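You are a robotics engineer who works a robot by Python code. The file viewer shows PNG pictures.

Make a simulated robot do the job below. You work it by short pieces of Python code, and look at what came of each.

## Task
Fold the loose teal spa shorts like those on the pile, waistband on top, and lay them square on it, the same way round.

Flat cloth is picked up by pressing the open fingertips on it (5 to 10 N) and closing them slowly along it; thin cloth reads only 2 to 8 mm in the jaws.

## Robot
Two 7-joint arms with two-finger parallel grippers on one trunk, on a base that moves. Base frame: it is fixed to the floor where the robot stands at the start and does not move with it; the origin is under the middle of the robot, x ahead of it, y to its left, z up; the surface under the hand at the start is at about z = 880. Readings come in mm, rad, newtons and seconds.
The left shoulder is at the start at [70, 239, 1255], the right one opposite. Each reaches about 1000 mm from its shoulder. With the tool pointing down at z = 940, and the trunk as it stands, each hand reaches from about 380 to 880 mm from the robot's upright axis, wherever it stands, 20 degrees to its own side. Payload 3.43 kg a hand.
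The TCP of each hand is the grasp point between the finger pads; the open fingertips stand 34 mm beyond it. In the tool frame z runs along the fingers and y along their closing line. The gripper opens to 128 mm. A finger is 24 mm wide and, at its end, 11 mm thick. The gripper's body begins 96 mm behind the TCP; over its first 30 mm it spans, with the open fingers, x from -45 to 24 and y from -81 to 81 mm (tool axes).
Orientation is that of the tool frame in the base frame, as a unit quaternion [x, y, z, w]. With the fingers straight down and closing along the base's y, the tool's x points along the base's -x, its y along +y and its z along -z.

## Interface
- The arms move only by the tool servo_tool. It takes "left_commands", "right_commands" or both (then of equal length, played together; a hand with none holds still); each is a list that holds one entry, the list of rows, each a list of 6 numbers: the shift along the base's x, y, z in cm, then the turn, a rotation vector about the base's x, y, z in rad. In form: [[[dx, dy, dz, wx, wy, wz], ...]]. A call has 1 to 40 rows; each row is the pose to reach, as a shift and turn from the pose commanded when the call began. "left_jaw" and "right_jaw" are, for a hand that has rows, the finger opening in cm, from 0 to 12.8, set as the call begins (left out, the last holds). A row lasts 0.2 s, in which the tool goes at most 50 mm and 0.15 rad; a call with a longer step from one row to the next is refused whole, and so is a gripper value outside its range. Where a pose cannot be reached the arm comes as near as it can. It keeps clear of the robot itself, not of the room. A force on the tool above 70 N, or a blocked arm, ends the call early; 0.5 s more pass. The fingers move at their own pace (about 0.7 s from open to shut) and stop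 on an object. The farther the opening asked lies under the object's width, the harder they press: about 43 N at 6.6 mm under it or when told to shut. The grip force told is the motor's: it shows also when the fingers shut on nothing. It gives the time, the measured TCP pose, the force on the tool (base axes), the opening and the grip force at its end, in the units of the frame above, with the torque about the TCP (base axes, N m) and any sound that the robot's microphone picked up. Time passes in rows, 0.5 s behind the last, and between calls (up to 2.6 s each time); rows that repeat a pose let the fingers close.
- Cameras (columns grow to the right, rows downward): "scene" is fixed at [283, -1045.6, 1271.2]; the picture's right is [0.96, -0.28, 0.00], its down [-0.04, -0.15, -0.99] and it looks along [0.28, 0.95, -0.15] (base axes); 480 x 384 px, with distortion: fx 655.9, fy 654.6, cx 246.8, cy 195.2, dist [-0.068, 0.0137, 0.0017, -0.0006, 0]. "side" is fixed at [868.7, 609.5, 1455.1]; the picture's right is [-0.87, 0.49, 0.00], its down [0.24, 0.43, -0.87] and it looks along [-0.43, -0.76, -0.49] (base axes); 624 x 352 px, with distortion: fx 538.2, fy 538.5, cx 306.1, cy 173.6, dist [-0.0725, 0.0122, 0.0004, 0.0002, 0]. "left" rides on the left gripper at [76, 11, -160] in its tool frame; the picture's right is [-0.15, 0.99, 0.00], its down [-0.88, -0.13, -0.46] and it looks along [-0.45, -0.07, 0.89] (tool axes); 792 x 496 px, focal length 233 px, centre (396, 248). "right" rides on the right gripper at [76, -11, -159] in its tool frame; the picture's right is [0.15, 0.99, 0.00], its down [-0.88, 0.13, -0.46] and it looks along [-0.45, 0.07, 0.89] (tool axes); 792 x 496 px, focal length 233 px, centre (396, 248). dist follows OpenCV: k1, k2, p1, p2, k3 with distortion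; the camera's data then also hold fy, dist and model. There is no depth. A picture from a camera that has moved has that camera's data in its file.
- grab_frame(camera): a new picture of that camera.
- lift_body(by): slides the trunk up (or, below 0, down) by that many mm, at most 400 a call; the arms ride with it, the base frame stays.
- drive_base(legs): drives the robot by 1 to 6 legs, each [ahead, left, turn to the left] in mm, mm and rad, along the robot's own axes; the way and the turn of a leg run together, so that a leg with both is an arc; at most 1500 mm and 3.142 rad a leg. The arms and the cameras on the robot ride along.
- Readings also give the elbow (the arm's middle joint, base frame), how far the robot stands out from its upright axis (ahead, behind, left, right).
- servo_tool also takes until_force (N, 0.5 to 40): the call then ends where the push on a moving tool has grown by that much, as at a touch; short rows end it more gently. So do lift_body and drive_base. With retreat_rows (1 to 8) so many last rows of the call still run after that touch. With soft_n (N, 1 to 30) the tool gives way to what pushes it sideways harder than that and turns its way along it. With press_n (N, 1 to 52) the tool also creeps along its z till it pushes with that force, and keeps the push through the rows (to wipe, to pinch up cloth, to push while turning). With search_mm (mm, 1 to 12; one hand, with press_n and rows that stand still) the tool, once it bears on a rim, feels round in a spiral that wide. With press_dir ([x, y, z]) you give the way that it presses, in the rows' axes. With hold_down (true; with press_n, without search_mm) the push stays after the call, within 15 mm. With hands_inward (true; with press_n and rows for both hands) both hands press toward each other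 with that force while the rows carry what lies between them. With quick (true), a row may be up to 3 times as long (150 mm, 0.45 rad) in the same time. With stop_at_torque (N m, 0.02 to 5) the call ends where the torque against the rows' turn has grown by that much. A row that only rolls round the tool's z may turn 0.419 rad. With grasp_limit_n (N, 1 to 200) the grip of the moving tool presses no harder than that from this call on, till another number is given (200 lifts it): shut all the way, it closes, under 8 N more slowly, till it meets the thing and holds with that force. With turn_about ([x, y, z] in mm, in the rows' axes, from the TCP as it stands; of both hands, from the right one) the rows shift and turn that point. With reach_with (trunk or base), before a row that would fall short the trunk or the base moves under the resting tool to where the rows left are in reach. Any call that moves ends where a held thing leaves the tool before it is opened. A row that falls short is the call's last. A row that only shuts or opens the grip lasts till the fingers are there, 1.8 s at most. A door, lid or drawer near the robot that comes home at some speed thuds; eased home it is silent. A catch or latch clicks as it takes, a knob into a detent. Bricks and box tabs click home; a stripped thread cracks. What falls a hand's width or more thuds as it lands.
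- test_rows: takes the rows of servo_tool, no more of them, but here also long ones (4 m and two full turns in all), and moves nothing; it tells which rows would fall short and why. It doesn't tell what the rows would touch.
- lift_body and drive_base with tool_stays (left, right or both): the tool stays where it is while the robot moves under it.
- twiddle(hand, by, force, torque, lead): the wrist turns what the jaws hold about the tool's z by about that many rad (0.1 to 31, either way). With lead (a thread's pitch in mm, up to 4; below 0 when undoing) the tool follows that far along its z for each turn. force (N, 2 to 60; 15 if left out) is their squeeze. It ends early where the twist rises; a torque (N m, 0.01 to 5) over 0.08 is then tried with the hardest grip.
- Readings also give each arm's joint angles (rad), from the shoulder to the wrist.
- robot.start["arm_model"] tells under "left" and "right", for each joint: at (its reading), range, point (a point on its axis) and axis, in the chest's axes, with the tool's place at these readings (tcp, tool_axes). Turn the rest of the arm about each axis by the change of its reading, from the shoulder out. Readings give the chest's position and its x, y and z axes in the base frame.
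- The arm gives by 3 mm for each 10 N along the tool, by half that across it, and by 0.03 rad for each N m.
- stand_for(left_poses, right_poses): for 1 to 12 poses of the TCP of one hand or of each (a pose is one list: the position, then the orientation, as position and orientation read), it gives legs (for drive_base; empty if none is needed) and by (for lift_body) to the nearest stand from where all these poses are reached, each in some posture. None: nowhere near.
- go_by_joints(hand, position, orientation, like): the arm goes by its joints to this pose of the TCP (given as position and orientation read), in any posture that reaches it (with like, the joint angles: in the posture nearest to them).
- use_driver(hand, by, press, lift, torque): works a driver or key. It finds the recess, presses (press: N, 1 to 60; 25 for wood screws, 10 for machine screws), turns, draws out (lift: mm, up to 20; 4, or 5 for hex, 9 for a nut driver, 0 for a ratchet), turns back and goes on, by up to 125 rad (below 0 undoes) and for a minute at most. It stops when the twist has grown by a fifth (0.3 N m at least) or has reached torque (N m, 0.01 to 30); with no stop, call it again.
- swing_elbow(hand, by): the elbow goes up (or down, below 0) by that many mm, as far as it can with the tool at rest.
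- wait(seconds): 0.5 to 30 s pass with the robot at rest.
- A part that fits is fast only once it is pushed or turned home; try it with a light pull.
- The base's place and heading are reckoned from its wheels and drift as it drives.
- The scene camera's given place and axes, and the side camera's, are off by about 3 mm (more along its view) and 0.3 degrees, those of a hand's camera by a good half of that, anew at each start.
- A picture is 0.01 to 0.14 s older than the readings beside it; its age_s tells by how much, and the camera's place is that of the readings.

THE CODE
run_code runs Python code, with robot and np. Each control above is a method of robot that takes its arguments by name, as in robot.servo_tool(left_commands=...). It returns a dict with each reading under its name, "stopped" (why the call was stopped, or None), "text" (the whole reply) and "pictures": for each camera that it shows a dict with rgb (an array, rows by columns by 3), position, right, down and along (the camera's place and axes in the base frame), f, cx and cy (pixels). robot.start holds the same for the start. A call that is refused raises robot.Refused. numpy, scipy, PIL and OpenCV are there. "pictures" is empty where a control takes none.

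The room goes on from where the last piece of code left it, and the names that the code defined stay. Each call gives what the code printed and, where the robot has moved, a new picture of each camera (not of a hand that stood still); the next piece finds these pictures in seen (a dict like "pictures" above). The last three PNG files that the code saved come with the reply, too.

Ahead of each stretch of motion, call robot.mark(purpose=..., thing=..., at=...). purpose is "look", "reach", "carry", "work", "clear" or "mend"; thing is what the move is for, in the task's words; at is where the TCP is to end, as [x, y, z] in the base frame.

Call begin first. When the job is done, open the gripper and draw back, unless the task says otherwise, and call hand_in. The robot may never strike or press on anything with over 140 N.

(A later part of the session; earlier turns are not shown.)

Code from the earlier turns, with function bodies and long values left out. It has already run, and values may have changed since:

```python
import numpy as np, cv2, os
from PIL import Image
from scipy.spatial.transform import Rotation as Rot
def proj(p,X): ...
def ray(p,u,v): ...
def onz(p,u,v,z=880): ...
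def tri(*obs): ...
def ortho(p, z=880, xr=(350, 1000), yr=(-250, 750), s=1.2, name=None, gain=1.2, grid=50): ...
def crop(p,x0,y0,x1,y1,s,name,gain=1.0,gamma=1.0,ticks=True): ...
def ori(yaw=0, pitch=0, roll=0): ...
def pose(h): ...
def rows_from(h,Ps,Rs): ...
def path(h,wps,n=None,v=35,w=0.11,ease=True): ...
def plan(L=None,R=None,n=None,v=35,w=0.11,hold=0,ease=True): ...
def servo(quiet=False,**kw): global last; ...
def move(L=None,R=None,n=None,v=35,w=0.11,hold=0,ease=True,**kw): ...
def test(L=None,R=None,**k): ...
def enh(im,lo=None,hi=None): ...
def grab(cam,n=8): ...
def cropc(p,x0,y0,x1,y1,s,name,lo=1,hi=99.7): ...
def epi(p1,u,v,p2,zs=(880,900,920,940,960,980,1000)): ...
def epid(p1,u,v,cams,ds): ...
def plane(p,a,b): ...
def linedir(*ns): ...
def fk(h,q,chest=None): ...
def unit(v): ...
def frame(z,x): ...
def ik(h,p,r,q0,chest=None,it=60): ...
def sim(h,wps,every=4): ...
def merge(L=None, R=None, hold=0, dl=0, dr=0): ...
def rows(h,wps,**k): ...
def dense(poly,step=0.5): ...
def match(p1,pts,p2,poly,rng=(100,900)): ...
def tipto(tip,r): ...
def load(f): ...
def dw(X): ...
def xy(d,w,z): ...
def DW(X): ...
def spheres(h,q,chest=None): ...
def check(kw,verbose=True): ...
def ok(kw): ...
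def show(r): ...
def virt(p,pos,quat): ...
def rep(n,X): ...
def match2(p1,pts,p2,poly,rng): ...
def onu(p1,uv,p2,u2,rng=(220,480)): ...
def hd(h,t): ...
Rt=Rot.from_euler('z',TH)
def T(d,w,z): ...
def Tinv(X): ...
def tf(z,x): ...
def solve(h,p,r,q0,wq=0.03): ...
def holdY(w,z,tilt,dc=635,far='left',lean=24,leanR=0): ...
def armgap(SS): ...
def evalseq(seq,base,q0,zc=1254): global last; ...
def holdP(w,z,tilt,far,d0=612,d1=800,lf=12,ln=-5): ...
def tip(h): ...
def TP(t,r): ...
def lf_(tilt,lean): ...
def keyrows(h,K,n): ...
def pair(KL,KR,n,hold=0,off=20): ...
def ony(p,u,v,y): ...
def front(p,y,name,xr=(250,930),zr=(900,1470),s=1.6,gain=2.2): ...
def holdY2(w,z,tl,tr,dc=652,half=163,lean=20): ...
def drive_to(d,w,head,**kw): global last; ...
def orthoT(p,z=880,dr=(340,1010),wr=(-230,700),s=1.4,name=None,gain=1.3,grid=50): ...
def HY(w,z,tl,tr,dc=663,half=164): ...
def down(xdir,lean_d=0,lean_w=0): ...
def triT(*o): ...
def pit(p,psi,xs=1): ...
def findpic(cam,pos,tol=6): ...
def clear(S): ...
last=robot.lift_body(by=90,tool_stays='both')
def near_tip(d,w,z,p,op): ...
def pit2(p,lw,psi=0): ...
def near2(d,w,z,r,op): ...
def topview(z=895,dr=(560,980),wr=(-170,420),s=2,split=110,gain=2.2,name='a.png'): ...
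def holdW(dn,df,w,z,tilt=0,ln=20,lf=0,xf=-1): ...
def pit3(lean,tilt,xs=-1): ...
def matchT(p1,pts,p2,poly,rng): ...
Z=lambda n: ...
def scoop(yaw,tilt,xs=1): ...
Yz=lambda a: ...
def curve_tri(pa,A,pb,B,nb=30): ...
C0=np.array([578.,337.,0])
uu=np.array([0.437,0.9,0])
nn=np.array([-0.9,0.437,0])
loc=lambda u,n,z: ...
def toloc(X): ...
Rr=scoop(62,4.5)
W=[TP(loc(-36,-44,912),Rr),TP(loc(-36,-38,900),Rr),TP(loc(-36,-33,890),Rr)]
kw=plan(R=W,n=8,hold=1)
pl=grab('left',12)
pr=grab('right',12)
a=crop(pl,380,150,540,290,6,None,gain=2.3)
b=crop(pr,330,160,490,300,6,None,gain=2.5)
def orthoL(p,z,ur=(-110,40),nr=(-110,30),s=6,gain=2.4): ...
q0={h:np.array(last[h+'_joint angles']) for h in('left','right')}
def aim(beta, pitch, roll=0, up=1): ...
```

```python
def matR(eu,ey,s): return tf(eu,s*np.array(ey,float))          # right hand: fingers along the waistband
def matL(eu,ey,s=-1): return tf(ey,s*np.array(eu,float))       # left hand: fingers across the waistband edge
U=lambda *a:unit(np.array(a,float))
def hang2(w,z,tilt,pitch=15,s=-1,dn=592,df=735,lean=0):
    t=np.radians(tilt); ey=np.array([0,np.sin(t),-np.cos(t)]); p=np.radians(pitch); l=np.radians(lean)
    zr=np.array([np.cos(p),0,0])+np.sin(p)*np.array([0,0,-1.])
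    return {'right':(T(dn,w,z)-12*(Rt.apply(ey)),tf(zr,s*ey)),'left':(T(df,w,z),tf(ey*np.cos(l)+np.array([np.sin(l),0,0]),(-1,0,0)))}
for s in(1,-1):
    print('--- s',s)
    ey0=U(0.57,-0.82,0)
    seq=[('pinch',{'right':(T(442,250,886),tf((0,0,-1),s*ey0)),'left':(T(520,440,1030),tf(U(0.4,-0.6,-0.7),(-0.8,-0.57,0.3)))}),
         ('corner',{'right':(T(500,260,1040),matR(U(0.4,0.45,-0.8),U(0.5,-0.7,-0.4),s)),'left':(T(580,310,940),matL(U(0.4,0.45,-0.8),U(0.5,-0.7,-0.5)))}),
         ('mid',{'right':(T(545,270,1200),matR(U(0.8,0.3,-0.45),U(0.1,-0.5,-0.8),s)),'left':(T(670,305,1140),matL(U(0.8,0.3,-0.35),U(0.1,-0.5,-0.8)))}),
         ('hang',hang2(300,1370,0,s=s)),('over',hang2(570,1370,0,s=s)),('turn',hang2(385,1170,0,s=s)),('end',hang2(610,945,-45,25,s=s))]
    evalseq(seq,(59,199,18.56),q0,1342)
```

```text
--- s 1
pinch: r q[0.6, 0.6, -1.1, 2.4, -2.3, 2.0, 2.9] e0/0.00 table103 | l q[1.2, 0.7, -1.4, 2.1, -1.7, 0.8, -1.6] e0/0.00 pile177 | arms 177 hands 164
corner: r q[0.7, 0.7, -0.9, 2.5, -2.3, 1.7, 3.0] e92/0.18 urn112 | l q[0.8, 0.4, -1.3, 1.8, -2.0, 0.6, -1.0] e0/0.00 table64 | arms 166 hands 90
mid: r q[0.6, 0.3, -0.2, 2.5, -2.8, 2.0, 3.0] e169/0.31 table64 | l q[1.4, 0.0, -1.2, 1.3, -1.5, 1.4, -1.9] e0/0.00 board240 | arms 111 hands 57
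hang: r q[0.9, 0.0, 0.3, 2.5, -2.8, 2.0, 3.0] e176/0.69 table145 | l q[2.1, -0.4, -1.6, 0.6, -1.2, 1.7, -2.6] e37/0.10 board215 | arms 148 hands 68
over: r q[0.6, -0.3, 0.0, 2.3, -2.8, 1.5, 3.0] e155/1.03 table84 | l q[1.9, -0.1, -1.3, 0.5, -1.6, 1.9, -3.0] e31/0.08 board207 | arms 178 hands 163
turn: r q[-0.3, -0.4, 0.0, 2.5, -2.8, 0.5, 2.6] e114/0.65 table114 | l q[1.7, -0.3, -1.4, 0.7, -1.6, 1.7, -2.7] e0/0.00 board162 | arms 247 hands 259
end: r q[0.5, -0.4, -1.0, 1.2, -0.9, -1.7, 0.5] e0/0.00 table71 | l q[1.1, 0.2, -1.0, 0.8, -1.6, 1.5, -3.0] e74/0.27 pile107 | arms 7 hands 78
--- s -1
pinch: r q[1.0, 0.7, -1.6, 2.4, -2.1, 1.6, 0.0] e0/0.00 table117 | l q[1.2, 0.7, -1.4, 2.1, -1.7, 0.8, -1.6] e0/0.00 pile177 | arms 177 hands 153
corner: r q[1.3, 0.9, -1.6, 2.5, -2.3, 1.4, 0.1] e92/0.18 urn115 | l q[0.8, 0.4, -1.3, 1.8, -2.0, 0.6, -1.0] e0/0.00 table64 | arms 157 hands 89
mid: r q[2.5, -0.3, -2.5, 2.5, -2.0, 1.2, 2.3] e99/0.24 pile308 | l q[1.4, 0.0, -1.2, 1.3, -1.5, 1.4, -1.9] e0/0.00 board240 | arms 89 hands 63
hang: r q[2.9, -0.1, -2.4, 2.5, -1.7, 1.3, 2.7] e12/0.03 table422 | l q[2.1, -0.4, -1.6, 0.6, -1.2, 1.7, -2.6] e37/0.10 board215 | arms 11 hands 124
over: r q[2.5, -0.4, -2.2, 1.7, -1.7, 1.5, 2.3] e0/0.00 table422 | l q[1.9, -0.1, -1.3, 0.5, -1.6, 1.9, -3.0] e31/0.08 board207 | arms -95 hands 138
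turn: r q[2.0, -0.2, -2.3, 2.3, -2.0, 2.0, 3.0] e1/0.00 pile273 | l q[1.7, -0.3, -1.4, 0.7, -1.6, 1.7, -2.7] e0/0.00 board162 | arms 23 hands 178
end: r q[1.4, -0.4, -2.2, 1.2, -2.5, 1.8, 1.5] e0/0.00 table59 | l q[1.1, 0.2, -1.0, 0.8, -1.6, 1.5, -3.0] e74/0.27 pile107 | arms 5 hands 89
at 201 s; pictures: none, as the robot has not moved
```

```python
def seqS(s,pitch=25,lean=8):
    ey0=U(0.57,-0.82,0)
    return [('pinch',{'right':(T(470,230,886),tf((0,0,-1),s*ey0)),'left':(T(520,440,1030),tf(U(0.4,-0.6,-0.7),(-0.8,-0.57,0.3)))}),
         ('corner',{'right':(T(530,240,1040),matR(U(0.3,0.4,-0.85),U(0.5,-0.7,-0.4),s)),'left':(T(600,300,940),matL(U(0.4,0.45,-0.8),U(0.5,-0.7,-0.5)))}),
         ('mid',{'right':(T(570,270,1200),matR(U(0.7,0.3,-0.6),U(0.1,-0.5,-0.8),s)),'left':(T(690,305,1140),matL(U(0.8,0.3,-0.35),U(0.1,-0.5,-0.8)))}),
         ('hang',hang2(300,1370,0,pitch,s=s,lean=lean),1420),('over',hang2(570,1370,0,pitch,s=s,lean=lean),1420),('turn',hang2(385,1170,0,pitch,s=s,lean=lean),1342),('end',hang2(610,945,-35,30,s=s,lean=lean),1260)]
for base in((40,190,-11.3),(40,190,0)):
  for s in(1,-1):
    print('--- s',s,base)
    evalseq(seqS(s),base,q0,1342)
```

```text
--- s 1 (40, 190, -11.3)
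pinch: r q[0.8, 0.2, -1.2, 1.9, -2.3, 2.0, 2.5] e0/0.00 counter99 | l q[1.4, 1.4, -1.8, 2.3, -1.9, 0.5, -1.4] e0/0.00 pile177 | arms 193 hands 180
corner: r q[0.8, 0.3, -0.9, 2.3, -2.3, 1.8, 2.6] e0/0.00 counter97 | l q[0.6, 1.0, -1.2, 2.1, -2.4, 0.4, -0.4] e0/0.00 pile54 | arms 221 hands 141
mid: r q[0.7, -0.0, -0.6, 2.4, -2.8, 2.0, 3.0] e39/0.21 table92 | l q[1.3, 0.7, -1.0, 1.7, -1.5, 1.4, -1.6] e0/0.00 board220 | arms 217 hands 138
hang: r q[0.5, -0.4, -0.1, 2.5, -2.8, 1.8, 3.0] e120/0.70 table154 | l q[1.7, 0.4, -1.3, 1.4, -1.6, 1.9, -2.1] e0/0.00 board200 | arms 245 hands 184
over: r q[0.6, -0.4, -0.6, 1.9, -2.8, 1.1, 3.0] e163/1.01 table161 | l q[1.7, 0.8, -1.2, 1.3, -1.6, 1.9, -2.6] e0/0.00 board200 | arms 234 hands 194
turn: r q[-0.1, -0.4, -0.4, 2.2, -2.8, 0.8, 2.7] e124/0.75 table129 | l q[1.6, 0.6, -1.3, 1.5, -1.7, 1.8, -2.2] e0/0.00 board200 | arms 276 hands 234
end: r q[0.8, -0.4, -1.0, 1.4, -2.8, 1.2, 3.0] e108/0.83 table63 | l q[0.9, 0.9, -0.6, 1.2, -1.6, 1.6, -3.0] e6/0.03 pile110 | arms 181 hands 120
--- s -1 (40, 190, -11.3)
pinch: r q[1.1, 0.2, -1.6, 1.9, -2.0, 1.6, -0.4] e0/0.00 table117 | l q[1.4, 1.4, -1.8, 2.3, -1.9, 0.5, -1.4] e0/0.00 pile177 | arms 192 hands 174
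corner: r q[1.2, 0.4, -1.4, 2.3, -2.2, 1.5, -0.3] e0/0.00 tab86 | l q[0.6, 1.0, -1.2, 2.1, -2.4, 0.4, -0.4] e0/0.00 pile54 | arms 220 hands 152
mid: r q[1.3, 0.2, -1.2, 2.4, -2.5, 2.0, 0.8] e0/0.00 urn164 | l q[1.3, 0.7, -1.0, 1.7, -1.5, 1.4, -1.6] e0/0.00 board220 | arms 195 hands 133
hang: r q[2.0, -0.1, -1.6, 2.1, -2.2, 2.0, 2.1] e0/0.00 cupboard257 | l q[1.7, 0.4, -1.3, 1.4, -1.6, 1.9, -2.1] e0/0.00 board200 | arms 65 hands 122
over: r q[1.9, -0.4, -1.6, 1.6, -2.3, 1.7, 1.9] e78/0.20 cupboard372 | l q[1.7, 0.8, -1.2, 1.3, -1.6, 1.9, -2.6] e0/0.00 board200 | arms 42 hands 123
turn: r q[1.7, -0.3, -1.8, 1.9, -2.4, 1.9, 2.2] e0/0.00 pile294 | l q[1.6, 0.6, -1.3, 1.5, -1.7, 1.8, -2.2] e0/0.00 board200 | arms 27 hands 122
end: r q[1.3, -0.4, -1.7, 1.5, -2.8, 1.6, 1.1] e104/0.28 pile97 | l q[0.9, 0.9, -0.6, 1.2, -1.6, 1.6, -3.0] e6/0.03 pile110 | arms 88 hands 171
--- s 1 (40, 190, 0)
pinch: r q[0.7, 0.3, -1.2, 2.1, -2.2, 2.0, 2.6] e0/0.00 counter97 | l q[1.3, 1.1, -1.7, 2.2, -1.8, 0.6, -1.4] e0/0.00 pile177 | arms 193 hands 180
corner: r q[0.8, 0.5, -0.9, 2.4, -2.3, 1.8, 2.7] e0/0.00 counter105 | l q[0.8, 0.7, -1.3, 2.0, -2.2, 0.5, -0.7] e0/0.00 pile54 | arms 221 hands 141
mid: r q[0.6, 0.1, -0.5, 2.5, -2.8, 2.0, 3.0] e58/0.24 table73 | l q[1.4, 0.4, -1.2, 1.5, -1.5, 1.4, -1.7] e0/0.00 board220 | arms 206 hands 131
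hang: r q[0.6, -0.3, 0.1, 2.5, -2.8, 1.9, 3.0] e122/0.71 table163 | l q[1.8, 0.1, -1.3, 1.1, -1.6, 1.8, -2.3] e0/0.00 board200 | arms 202 hands 145
over: r q[0.6, -0.4, -0.3, 1.9, -2.8, 1.2, 3.0] e147/1.03 table161 | l q[1.8, 0.5, -1.3, 1.1, -1.6, 1.8, -2.7] e0/0.00 board200 | arms 216 hands 164
turn: r q[-0.1, -0.4, -0.2, 2.3, -2.8, 0.9, 2.7] e127/0.74 table133 | l q[1.6, 0.3, -1.4, 1.3, -1.7, 1.7, -2.3] e0/0.00 board200 | arms 282 hands 223
end: r q[0.0, -0.4, -0.5, 1.6, -2.8, 0.3, 2.1] e138/0.90 table-49 | l q[1.1, 0.6, -0.8, 1.1, -1.6, 1.6, -3.0] e16/0.06 pile109 | arms 277 hands 260
--- s -1 (40, 190, 0)
pinch: r q[1.1, 0.4, -1.6, 2.1, -2.0, 1.6, -0.3] e0/0.00 table117 | l q[1.3, 1.1, -1.7, 2.2, -1.8, 0.6, -1.4] e0/0.00 pile177 | arms 192 hands 174
corner: r q[1.2, 0.6, -1.3, 2.4, -2.2, 1.5, -0.1] e0/0.00 urn77 | l q[0.8, 0.7, -1.3, 2.0, -2.2, 0.5, -0.7] e0/0.00 pile54 | arms 220 hands 152
mid: r q[1.5, 0.4, -1.4, 2.5, -2.4, 1.9, 1.0] e13/0.03 cupboard168 | l q[1.4, 0.4, -1.2, 1.5, -1.5, 1.4, -1.7] e0/0.00 board220 | arms 178 hands 118
hang: r q[2.1, 0.1, -1.7, 2.3, -2.1, 2.0, 2.3] e0/0.00 cupboard274 | l q[1.8, 0.1, -1.3, 1.1, -1.6, 1.8, -2.3] e0/0.00 board200 | arms 61 hands 122
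over: r q[1.8, -0.4, -1.6, 1.5, -2.4, 1.9, 1.9] e28/0.07 board408 | l q[1.8, 0.5, -1.3, 1.1, -1.6, 1.8, -2.7] e0/0.00 board200 | arms -25 hands 112
turn: r q[1.8, -0.2, -1.9, 2.0, -2.3, 2.0, 2.4] e0/0.00 pile294 | l q[1.6, 0.3, -1.4, 1.3, -1.7, 1.7, -2.3] e0/0.00 board200 | arms 42 hands 122
end: r q[1.3, -0.4, -1.7, 1.4, -2.8, 1.7, 1.2] e53/0.14 table89 | l q[1.1, 0.6, -0.8, 1.1, -1.6, 1.6, -3.0] e16/0.06 pile109 | arms 38 hands 115
at 201 s; pictures: none, as the robot has not moved
```

```python
import itertools, io, contextlib
def evalpose(ps,base,q0,zc):
    global last
    keep=last; Rb=Rot.from_euler('z',base[2],degrees=True); out={}
    try:
        last=dict(keep); last['chest position']=(T(base[0],base[1],zc)+Rb.apply([5,0,0])).tolist(); last['chest axes']=Rb.as_matrix().T.tolist()
        SS={};Q={};err=0;cl=1e9
        for h,(tp,r) in ps.items():
            Q[h],ep,er=solve(h,tipto(tp,r),r,np.array(q0[h],float)); SS[h]=spheres(h,Q[h]); err=max(err,ep+er*200); cl=min(cl,min(clear(SS[h]).values()))
        ga,gh=armgap(SS)
    finally: last=keep
    return err,cl,ga,gh,Q
res=[]
qr={'left':q0['left'],'right':np.array([1.3,0.2,-1.9,1.5,-1.8,1.9,1.4])}
for base in((59,199,18.56),(-60,199,18.56),(59,199,-11.3),(-60,199,-11.3)):
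  for zc in(1250,1400):
    for yaw in(15,40,64):
      Y=Yz(yaw); e_n=Y.apply([0,1,0]); e_u=Y.apply([1,0,0])
      for lean in(0,40):
        Lt=np.array([560,200,1020.]); Rtip=Lt+e_u*100+e_n*35+[0,0,-100]
        for pitch,roll in((40,0),(40,35),(25,35)):
            Rr=Y*pit3(0,-(90-pitch),1)*Rot.from_euler('z',0)
            Rr=Rot.from_rotvec(Rt.apply(e_n)*np.radians(roll))*Rr
            err,cl,ga,gh,Q=evalpose({'left':(T(*Lt),Y*pit3(lean,0,-1)),'right':(T(*Rtip),Rr)},base,qr,zc)
            if err<4 and min(ga,gh)>5 and cl>5: print(base,zc,'yaw',yaw,'lean',lean,'pitch',pitch,'roll',roll,'cl %.0f arms %.0f hands %.0f'%(cl,ga,gh),Q['right'].round(1),Q['left'].round(1))
```

```text
(-60, 199, -11.3) 1400 yaw 64 lean 0 pitch 40 roll 0 cl 59 arms 24 hands 79 [ 1.3 -0.3 -2.2  1.3 -2.3  1.5  0.8] [ 1.4  0.2 -1.5  1.5 -1.8  1.5 -0.8]
at 201 s; pictures: none, as the robot has not moved
```

```python
Rr=scoop(63,2)
g=54
cen=lambda inner:inner+g/2
W=[TP(loc(-37,-38,917),Rr),TP(loc(-36,cen(-79),918),Rr),TP(loc(-34,cen(-75),899),Rr),TP(loc(-29,cen(-62),892),Rr),TP(loc(-23,cen(-51),890),Rr)]
robot.mark(purpose='mend',thing='loose teal spa shorts (bring the top half\'s waist corner over the bottom half\'s)',at=list(map(float,W[-1][0])))
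rr,_,_=keyrows('right',W,13)
kw=merge(R=rr,hold=1)
if ok(kw):
    servo(**kw,right_jaw=g/10)
    print(toloc(tip('right')),last['right_ft_torque'])
    pl=grab('left',12);pr=grab('right',12)
    a=crop(pl,380,150,540,290,6,None,gain=2.3);b=crop(pr,330,160,490,300,6,None,gain=2.5)
    Image.fromarray(np.vstack([a,b])).save('a.png')
    Image.fromarray(np.hstack([orthoL(pr,887,s=5),orthoL(pl,887,s=5)])).save('b.png')
```

```text
rows 14 arm-arm 16 at 12 ik err {'left': 0, 'right': np.float64(0.0)} {'left': [1.38, -0.41, -1.94, 1.68, -2.26, 1.57, -1.05], 'right': [1.0, 0.64, -1.32, 1.96, -2.06, 1.66, 0.66]}
every row is in reach
t 203.7 stopped None
left [565.7, 61.0, 957.4] [-0.09, 0.961, 0.029, 0.26] F [0.6, 1.4, -1.8] w 3.6 42.7 elbow [500.0, 357.0, 1258.0] q [1.379, -0.414, -1.941, 1.684, -2.255, 1.567, -1.051]
right [637.1, 184.5, 923.7] [0.9, 0.435, 0.01, 0.016] F [0.3, -0.3, 1.1] w 54.6 0.4 elbow [599.0, -147.0, 1150.0] q [0.991, 0.642, -1.316, 1.983, -2.07, 1.672, 0.677]
[-23.4 -24.5 889.7] [-0.15, 0.04, -0.03]
at 204 s; pictures: scene, right, side, a.png, b.png
```

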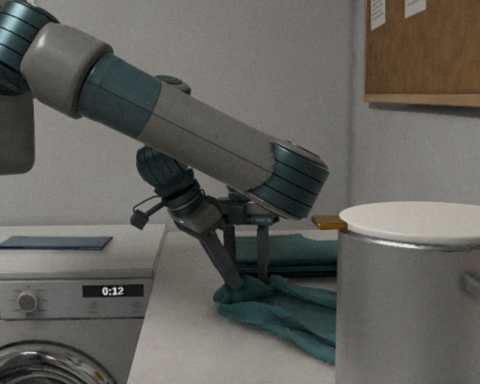

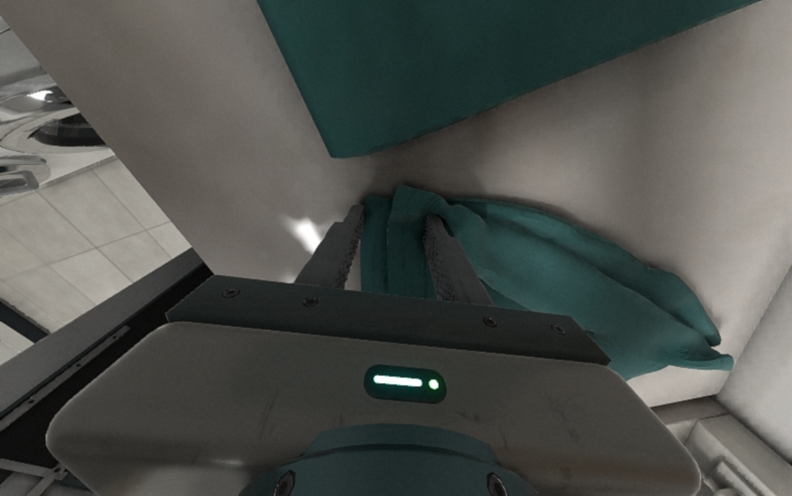

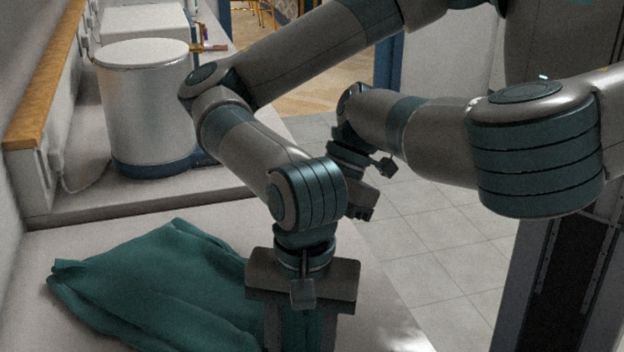

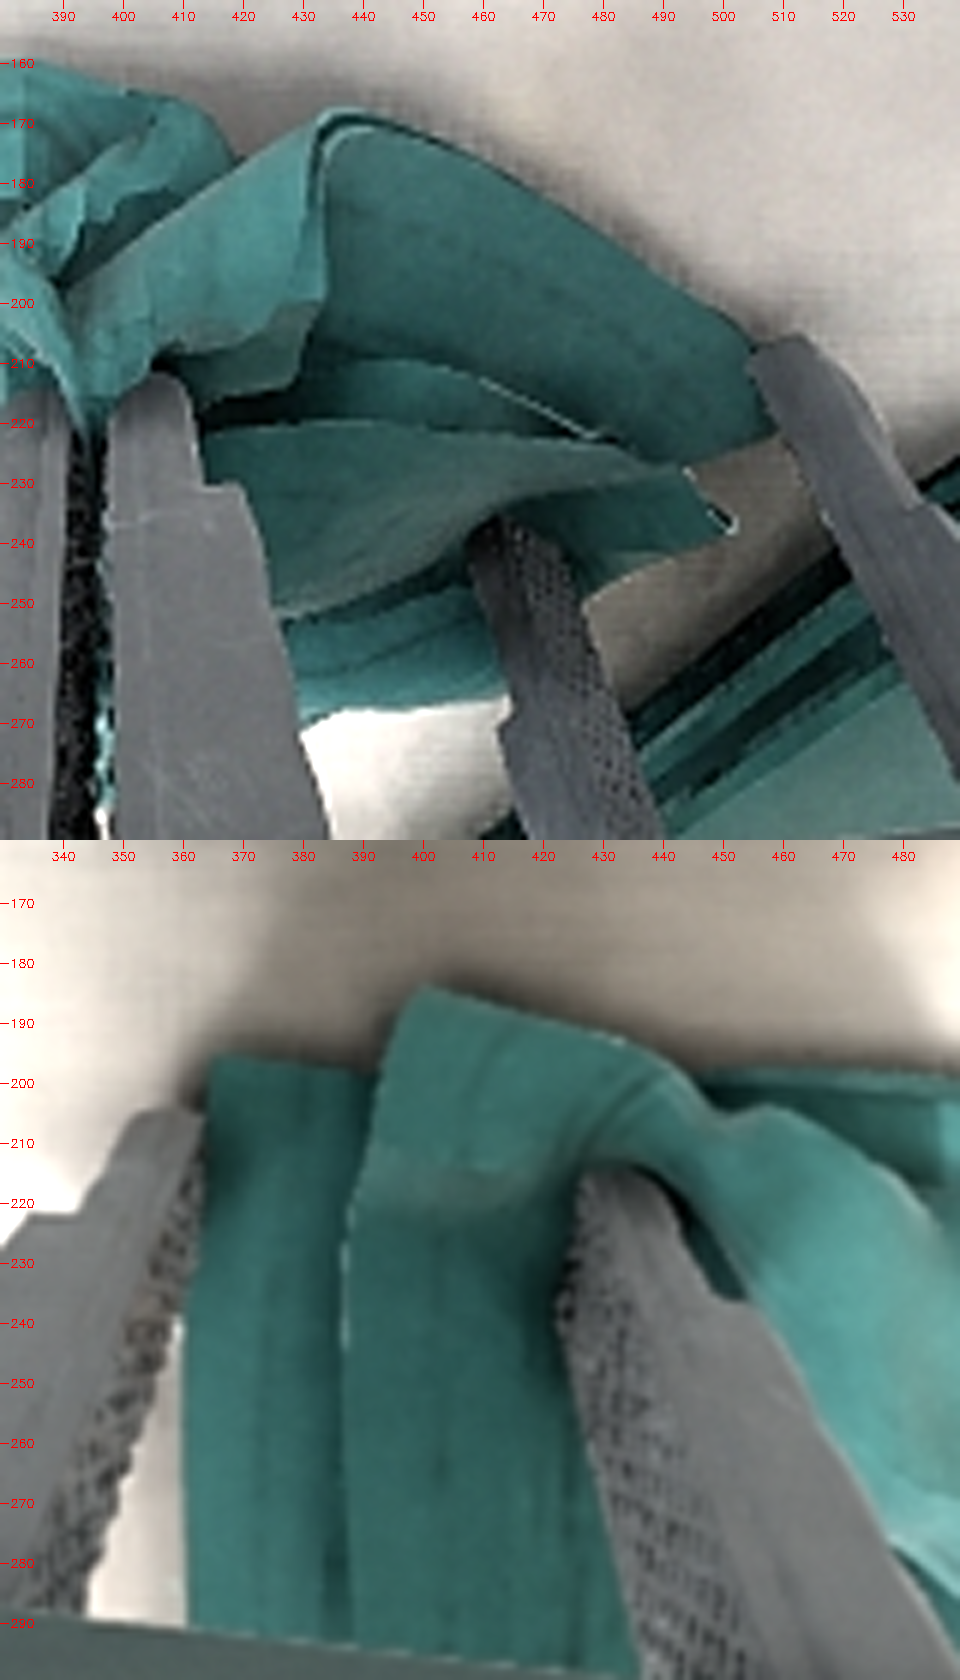

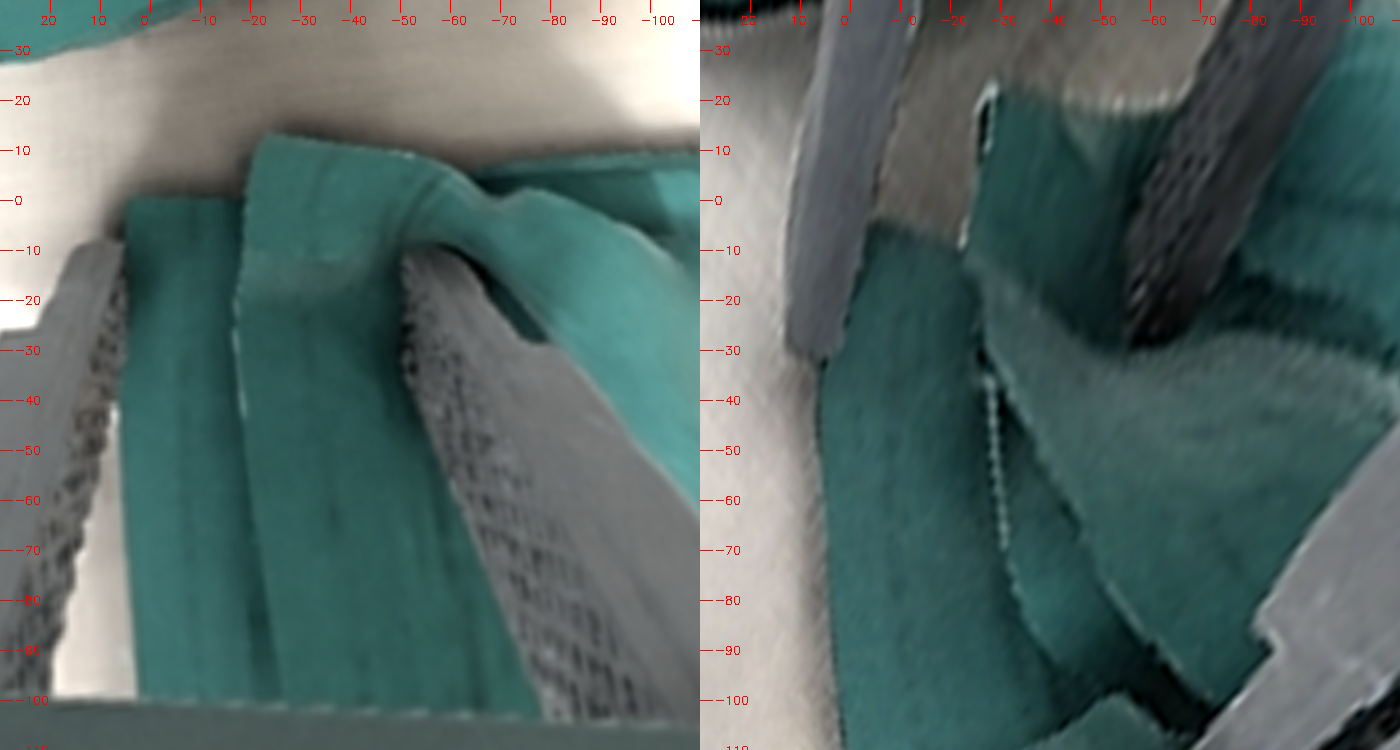

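```python
Rr=scoop(63,-1.5)
kw=plan(R=[TP(loc(-23,-21.5,889.2),Rr)],n=3,hold=1)
servo(**kw,right_jaw=3.9)
print(toloc(tip('right')),last['right_ft_torque'])
pl=grab('left',12);pr=grab('right',12)
a=crop(pl,400,170,540,280,7,None,gain=2.3);b=crop(pr,330,160,470,270,7,None,gain=2.5)
Image.fromarray(np.vstack([a,b])).save('a.png')
Image.fromarray(np.hstack([orthoL(pr,887,s=5),orthoL(pl,887,s=5)])).save('b.png')
```

```text
t 205.4 stopped None
left [565.9, 61.1, 957.2] [-0.09, 0.961, 0.029, 0.26] F [1.0, 1.8, -1.4] w 3.6 43.1 elbow [500.0, 358.1, 1258.0] q [1.379, -0.414, -1.941, 1.682, -2.255, 1.567, -1.051]
right [637.0, 185.4, 923.9] [0.901, 0.434, -0.009, -0.012] F [0.3, -0.5, 1.7] w 39.1 0.1 elbow [597.0, -152.0, 1150.0] q [0.983, 0.654, -1.288, 1.957, -2.009, 1.637, 0.637]
[-23.  -21.6 889.9] [-0.11, 0.04, -0.03]
at 210 s; pictures: scene, right, side, a.png, b.png
```

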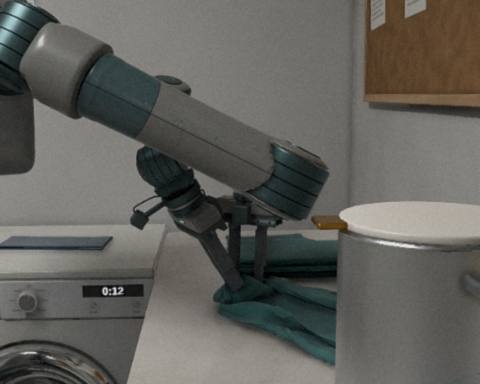

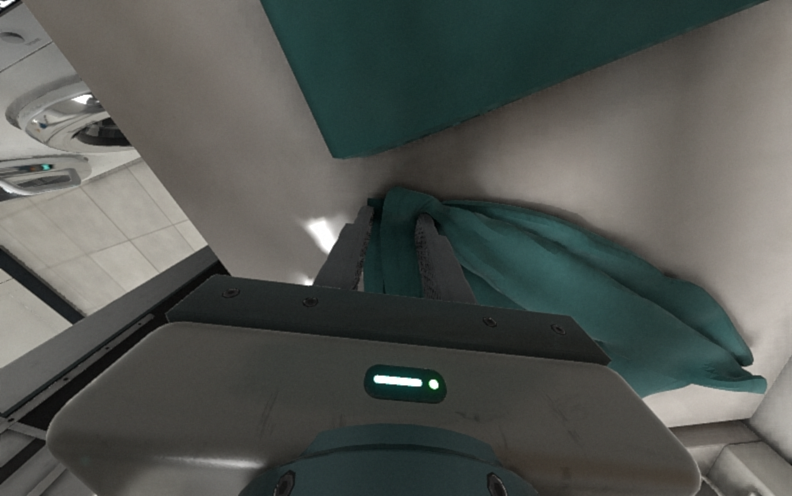

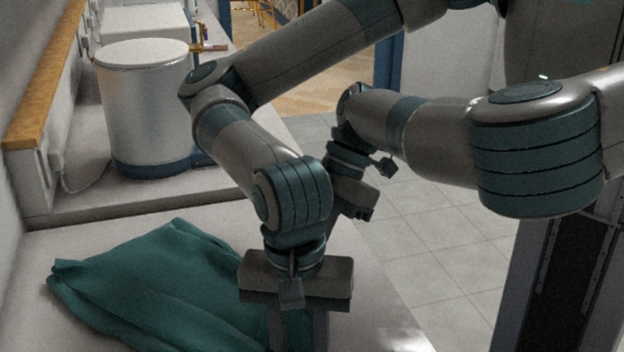

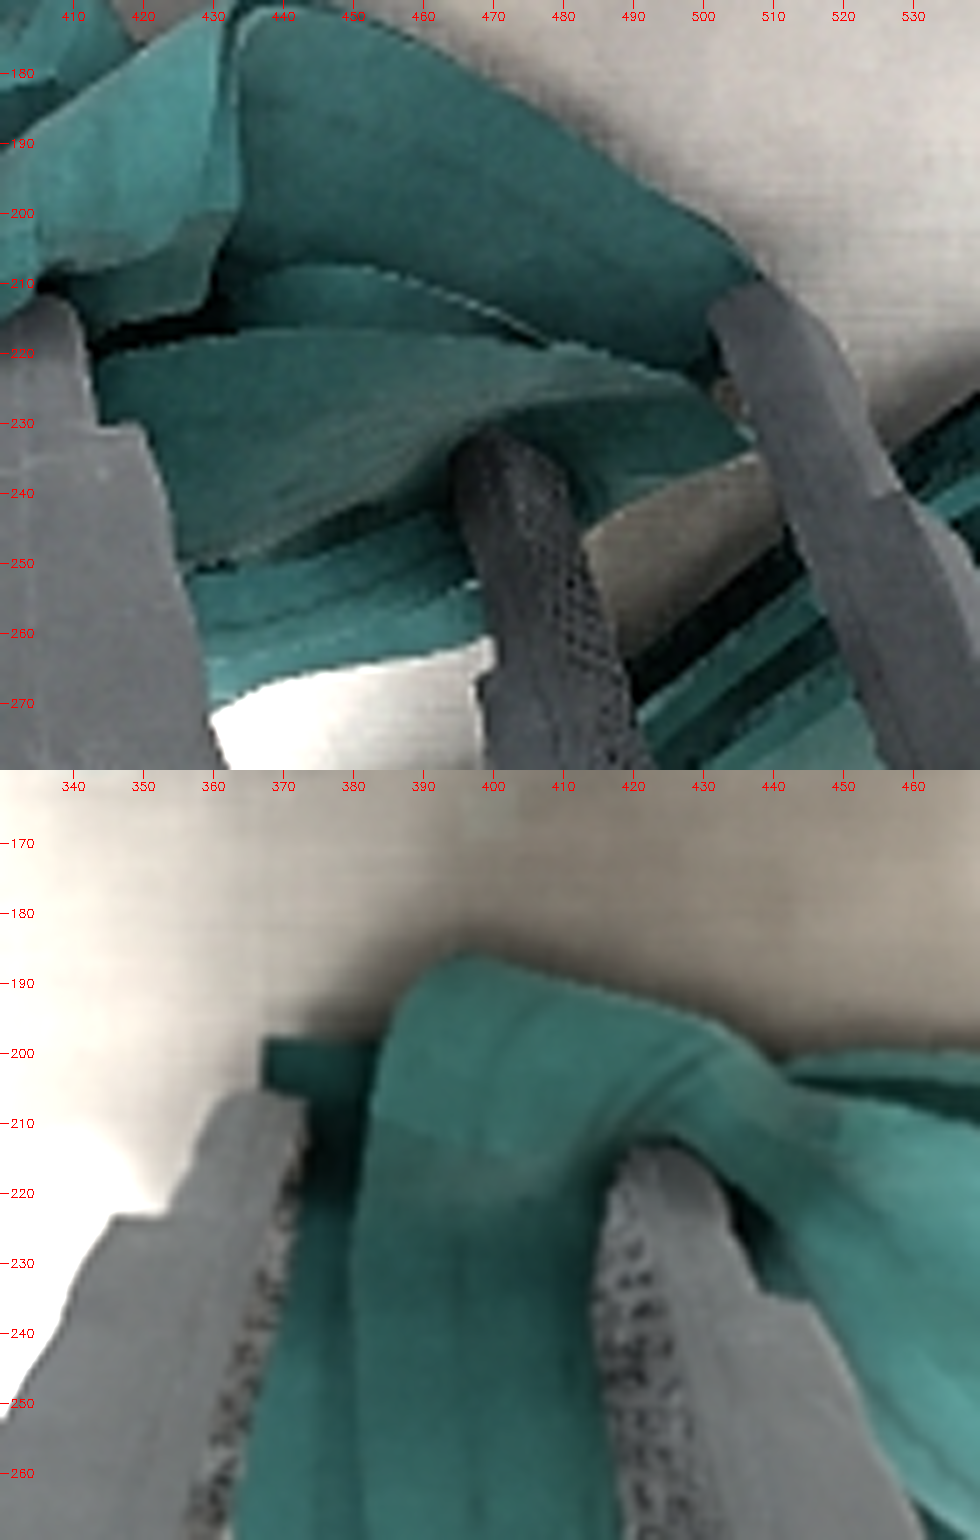

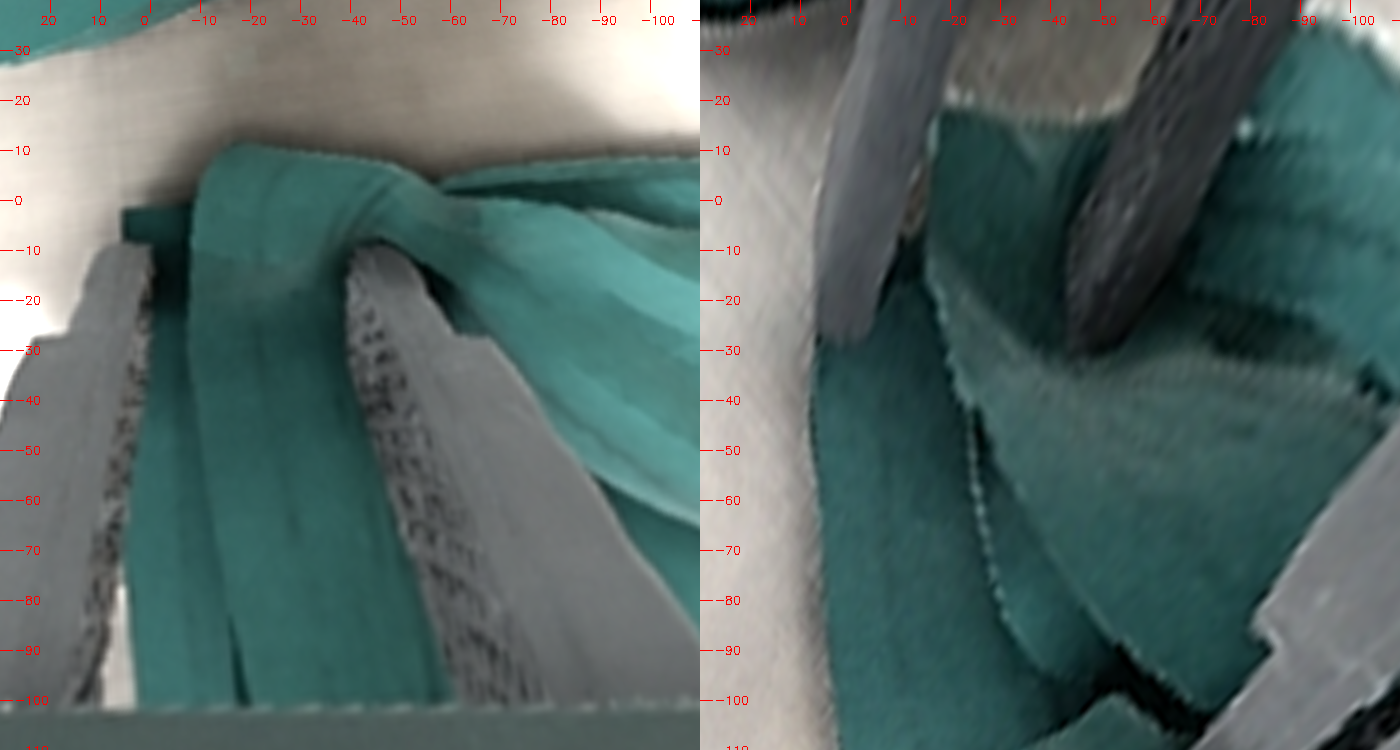

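```python
robot.mark(purpose='reach',thing='loose teal spa shorts (both waistband corners)',at=list(map(float,TP(loc(-23,-23,885),scoop(63,4.3))[0])))
Rr=scoop(63,4.5)
kw=plan(R=[TP(loc(-23,-23,887),Rr)],n=3)
rr=kw['right_commands'][0]
servo(right_commands=[rr+[rr[-1]]*5],right_jaw=3.6,press_n=8)
ub=Rt.apply(uu); nb=Rt.apply(nn)
def cop():
    F=np.array(last['right_force']);M=np.array(last['right_ft_torque'])
    print('F n,u,z',(F@nb).round(1),(F@ub).round(1),F[2],'M u',(M@ub).round(3),'M n',(M@nb).round(3),'tip',toloc(tip('right')),'w',last['right_gripper_width'],last['right_gripper_force'])
cop(); print(np.cross(nb,[0,0,1])@ub)
pr=grab('right',12); pl=grab('left',12)
a=crop(pl,400,170,540,280,7,None,gain=2.3);b=crop(pr,330,160,470,270,7,None,gain=2.5)
Image.fromarray(np.vstack([a,b])).save('a.png')
```

```text
t 212.0 stopped None
left [565.7, 61.1, 957.2] [-0.09, 0.961, 0.029, 0.26] F [1.2, 2.3, -1.9] w 3.6 42.4 elbow [499.0, 358.0, 1258.1] q [1.379, -0.414, -1.941, 1.681, -2.253, 1.566, -1.052]
right [634.5, 186.8, 919.0] [0.899, 0.436, 0.018, 0.034] F [0.2, -1.3, 8.5] w 35.2 0.4 elbow [600.0, -140.0, 1147.0] q [0.99, 0.625, -1.337, 1.988, -2.108, 1.691, 0.698]
F n,u,z -0.9 -0.9 8.5 M u 0.171 M n 0.105 tip [-23.2 -22.3 885.1] w 35.2 0.4
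1.000969
at 212 s; pictures: scene, right, side, a.png
```

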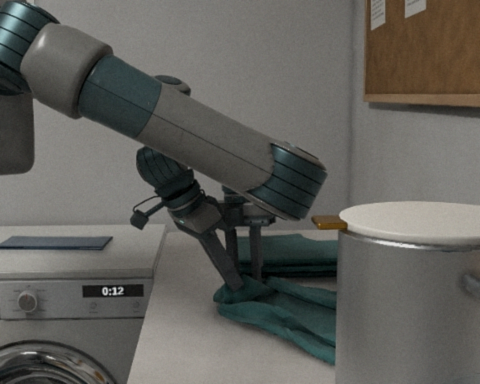

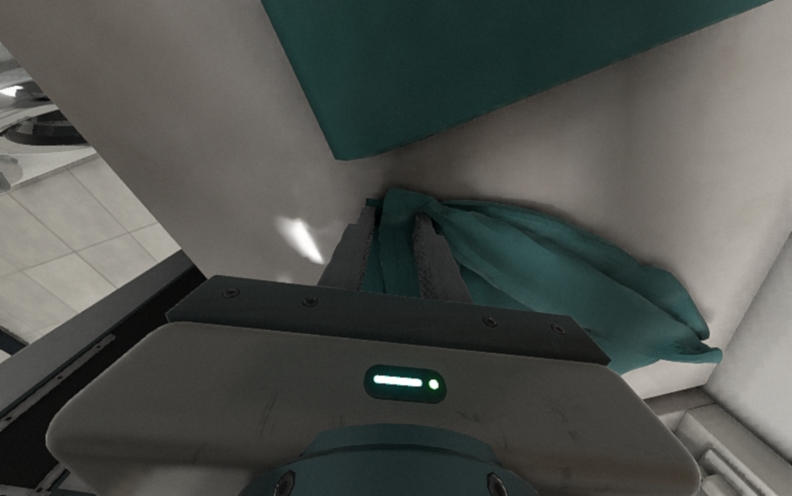

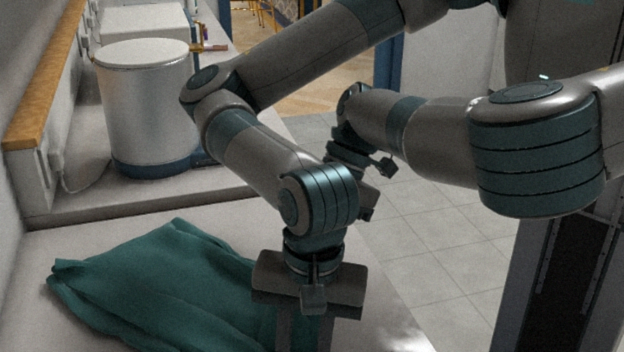

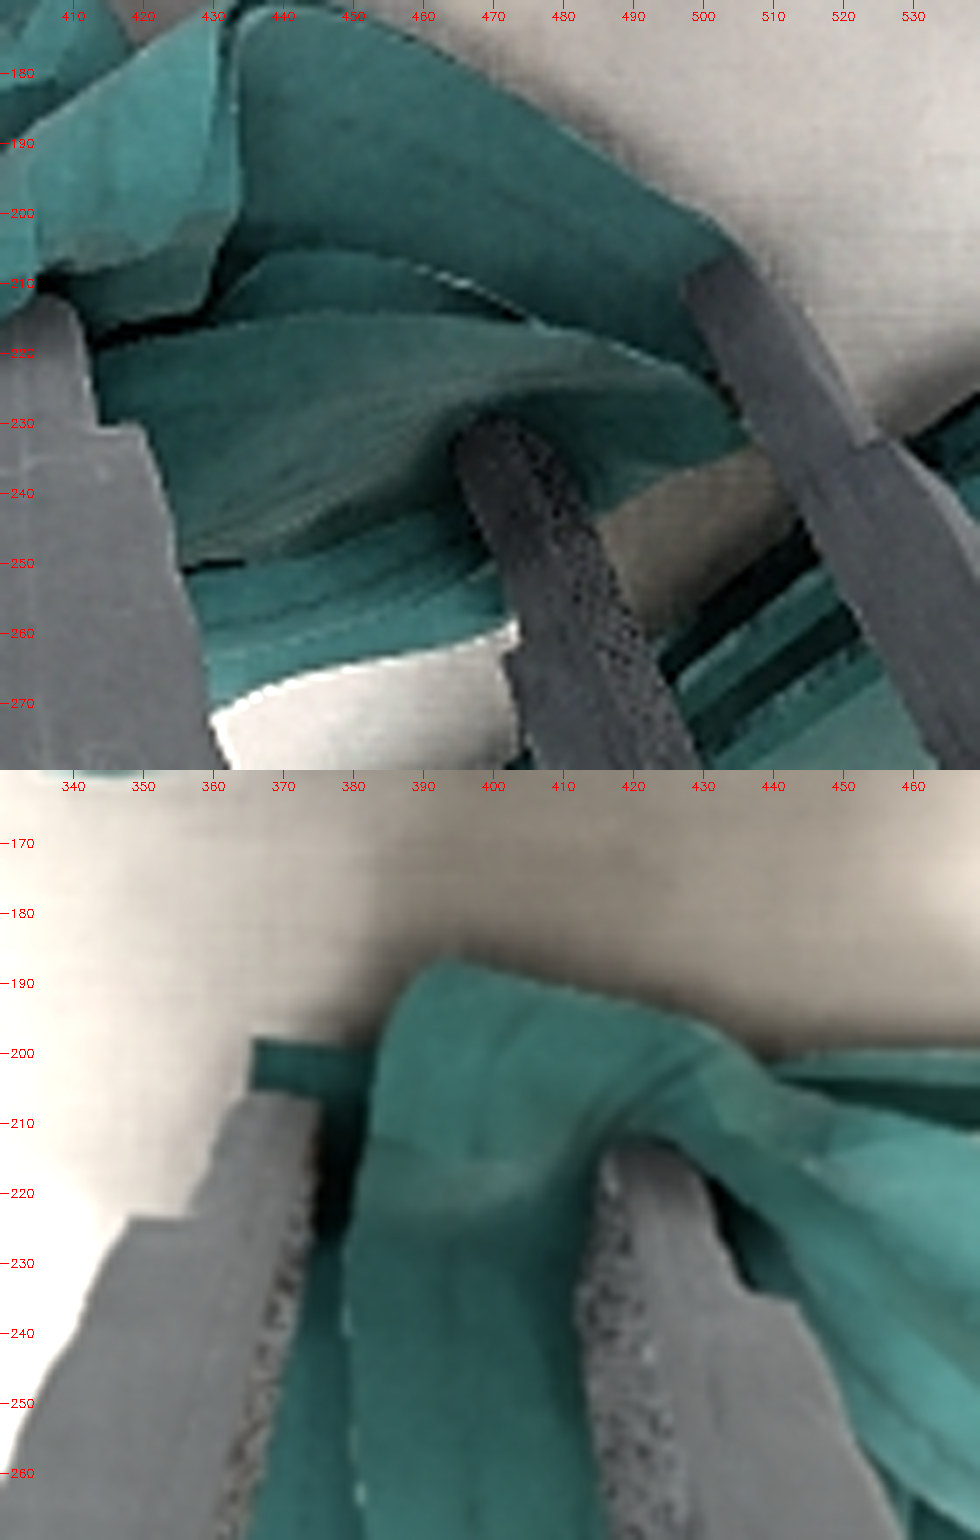

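```python
def pinch_step(gap,tilt,n=3,hold=1,F=8,jaw=None):
    cur=toloc(tip('right')); inner=cur[1]-last['right_gripper_width']/2
    kw=plan(R=[TP(loc(cur[0],inner+gap/2,cur[2]),scoop(63,tilt))],n=n,hold=hold)
    servo(**kw,right_jaw=gap/10 if jaw is None else jaw,press_n=F,quiet=True); print(last['time_s'],last['stopped']); cop()
    return grab('right',8),grab('left',8)
P1=pinch_step(22,5.0)
a=crop(P1[1],400,170,540,280,7,None,gain=2.3);b=crop(P1[0],330,160,470,270,7,None,gain=2.5)
Image.fromarray(np.vstack([a,b])).save('a.png')
```

```text
213.1 None
F n,u,z 0.9 -2.1 7.8 M u 0.015 M n 0.162 tip [-22.9 -28.6 885.4] w 20.6 3.2
at 213 s; pictures: scene, right, side, a.png
```

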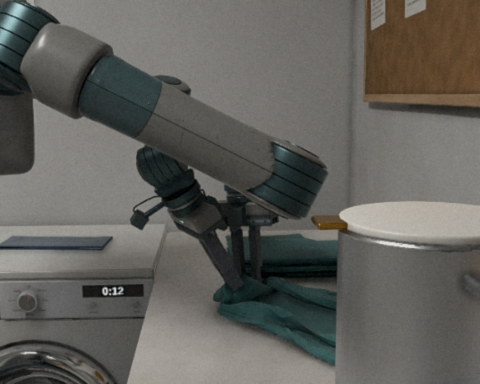

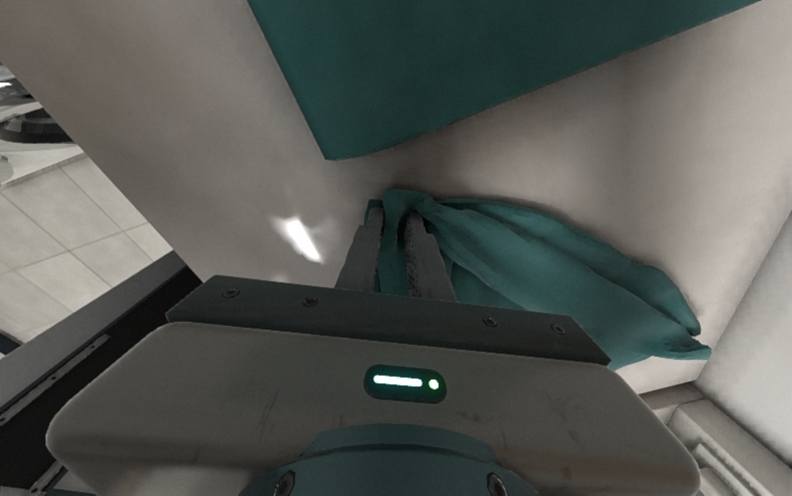

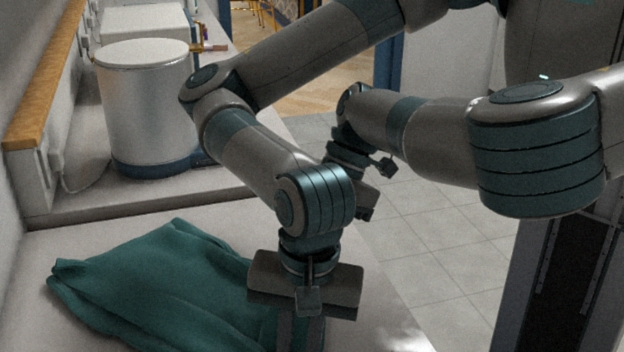

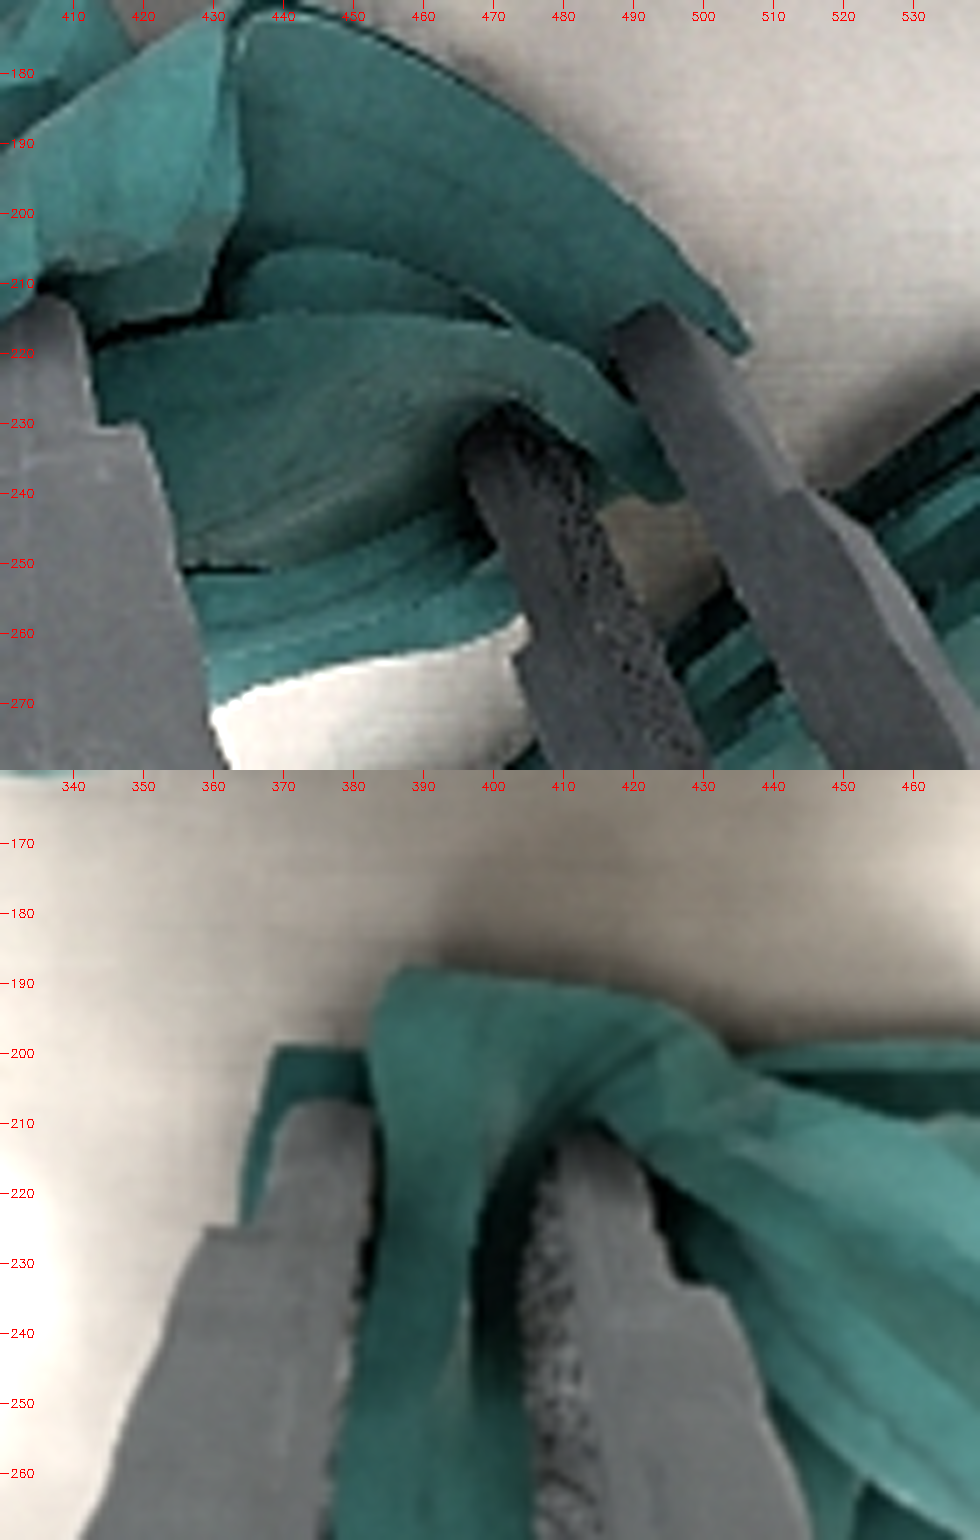

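```python
cur=toloc(tip('right'))
kw=plan(R=[TP(loc(cur[0],cur[1],cur[2]+0.2),scoop(63,7.2))],n=2)
servo(**kw,press_n=9,quiet=True); cop()
P2=pinch_step(12,10.0,F=9)
a=crop(P2[1],400,170,540,280,7,None,gain=2.3);b=crop(P2[0],330,160,470,270,7,None,gain=2.5)
Image.fromarray(np.vstack([a,b])).save('a.png')
```

```text
F n,u,z 1.7 -1.1 9.2 M u 0.015 M n 0.262 tip [-22.9 -28.5 885.8] w 20.6 2.6
215.2 stopped in row 4 (right hand): the held thing left the tool; the commanded pose is now the measured one
F n,u,z 0.5 -0.9 3.3 M u -0.047 M n 0.128 tip [-23.  -32.2 887.6] w 10.5 32.3
at 215 s; pictures: scene, right, side, a.png
```

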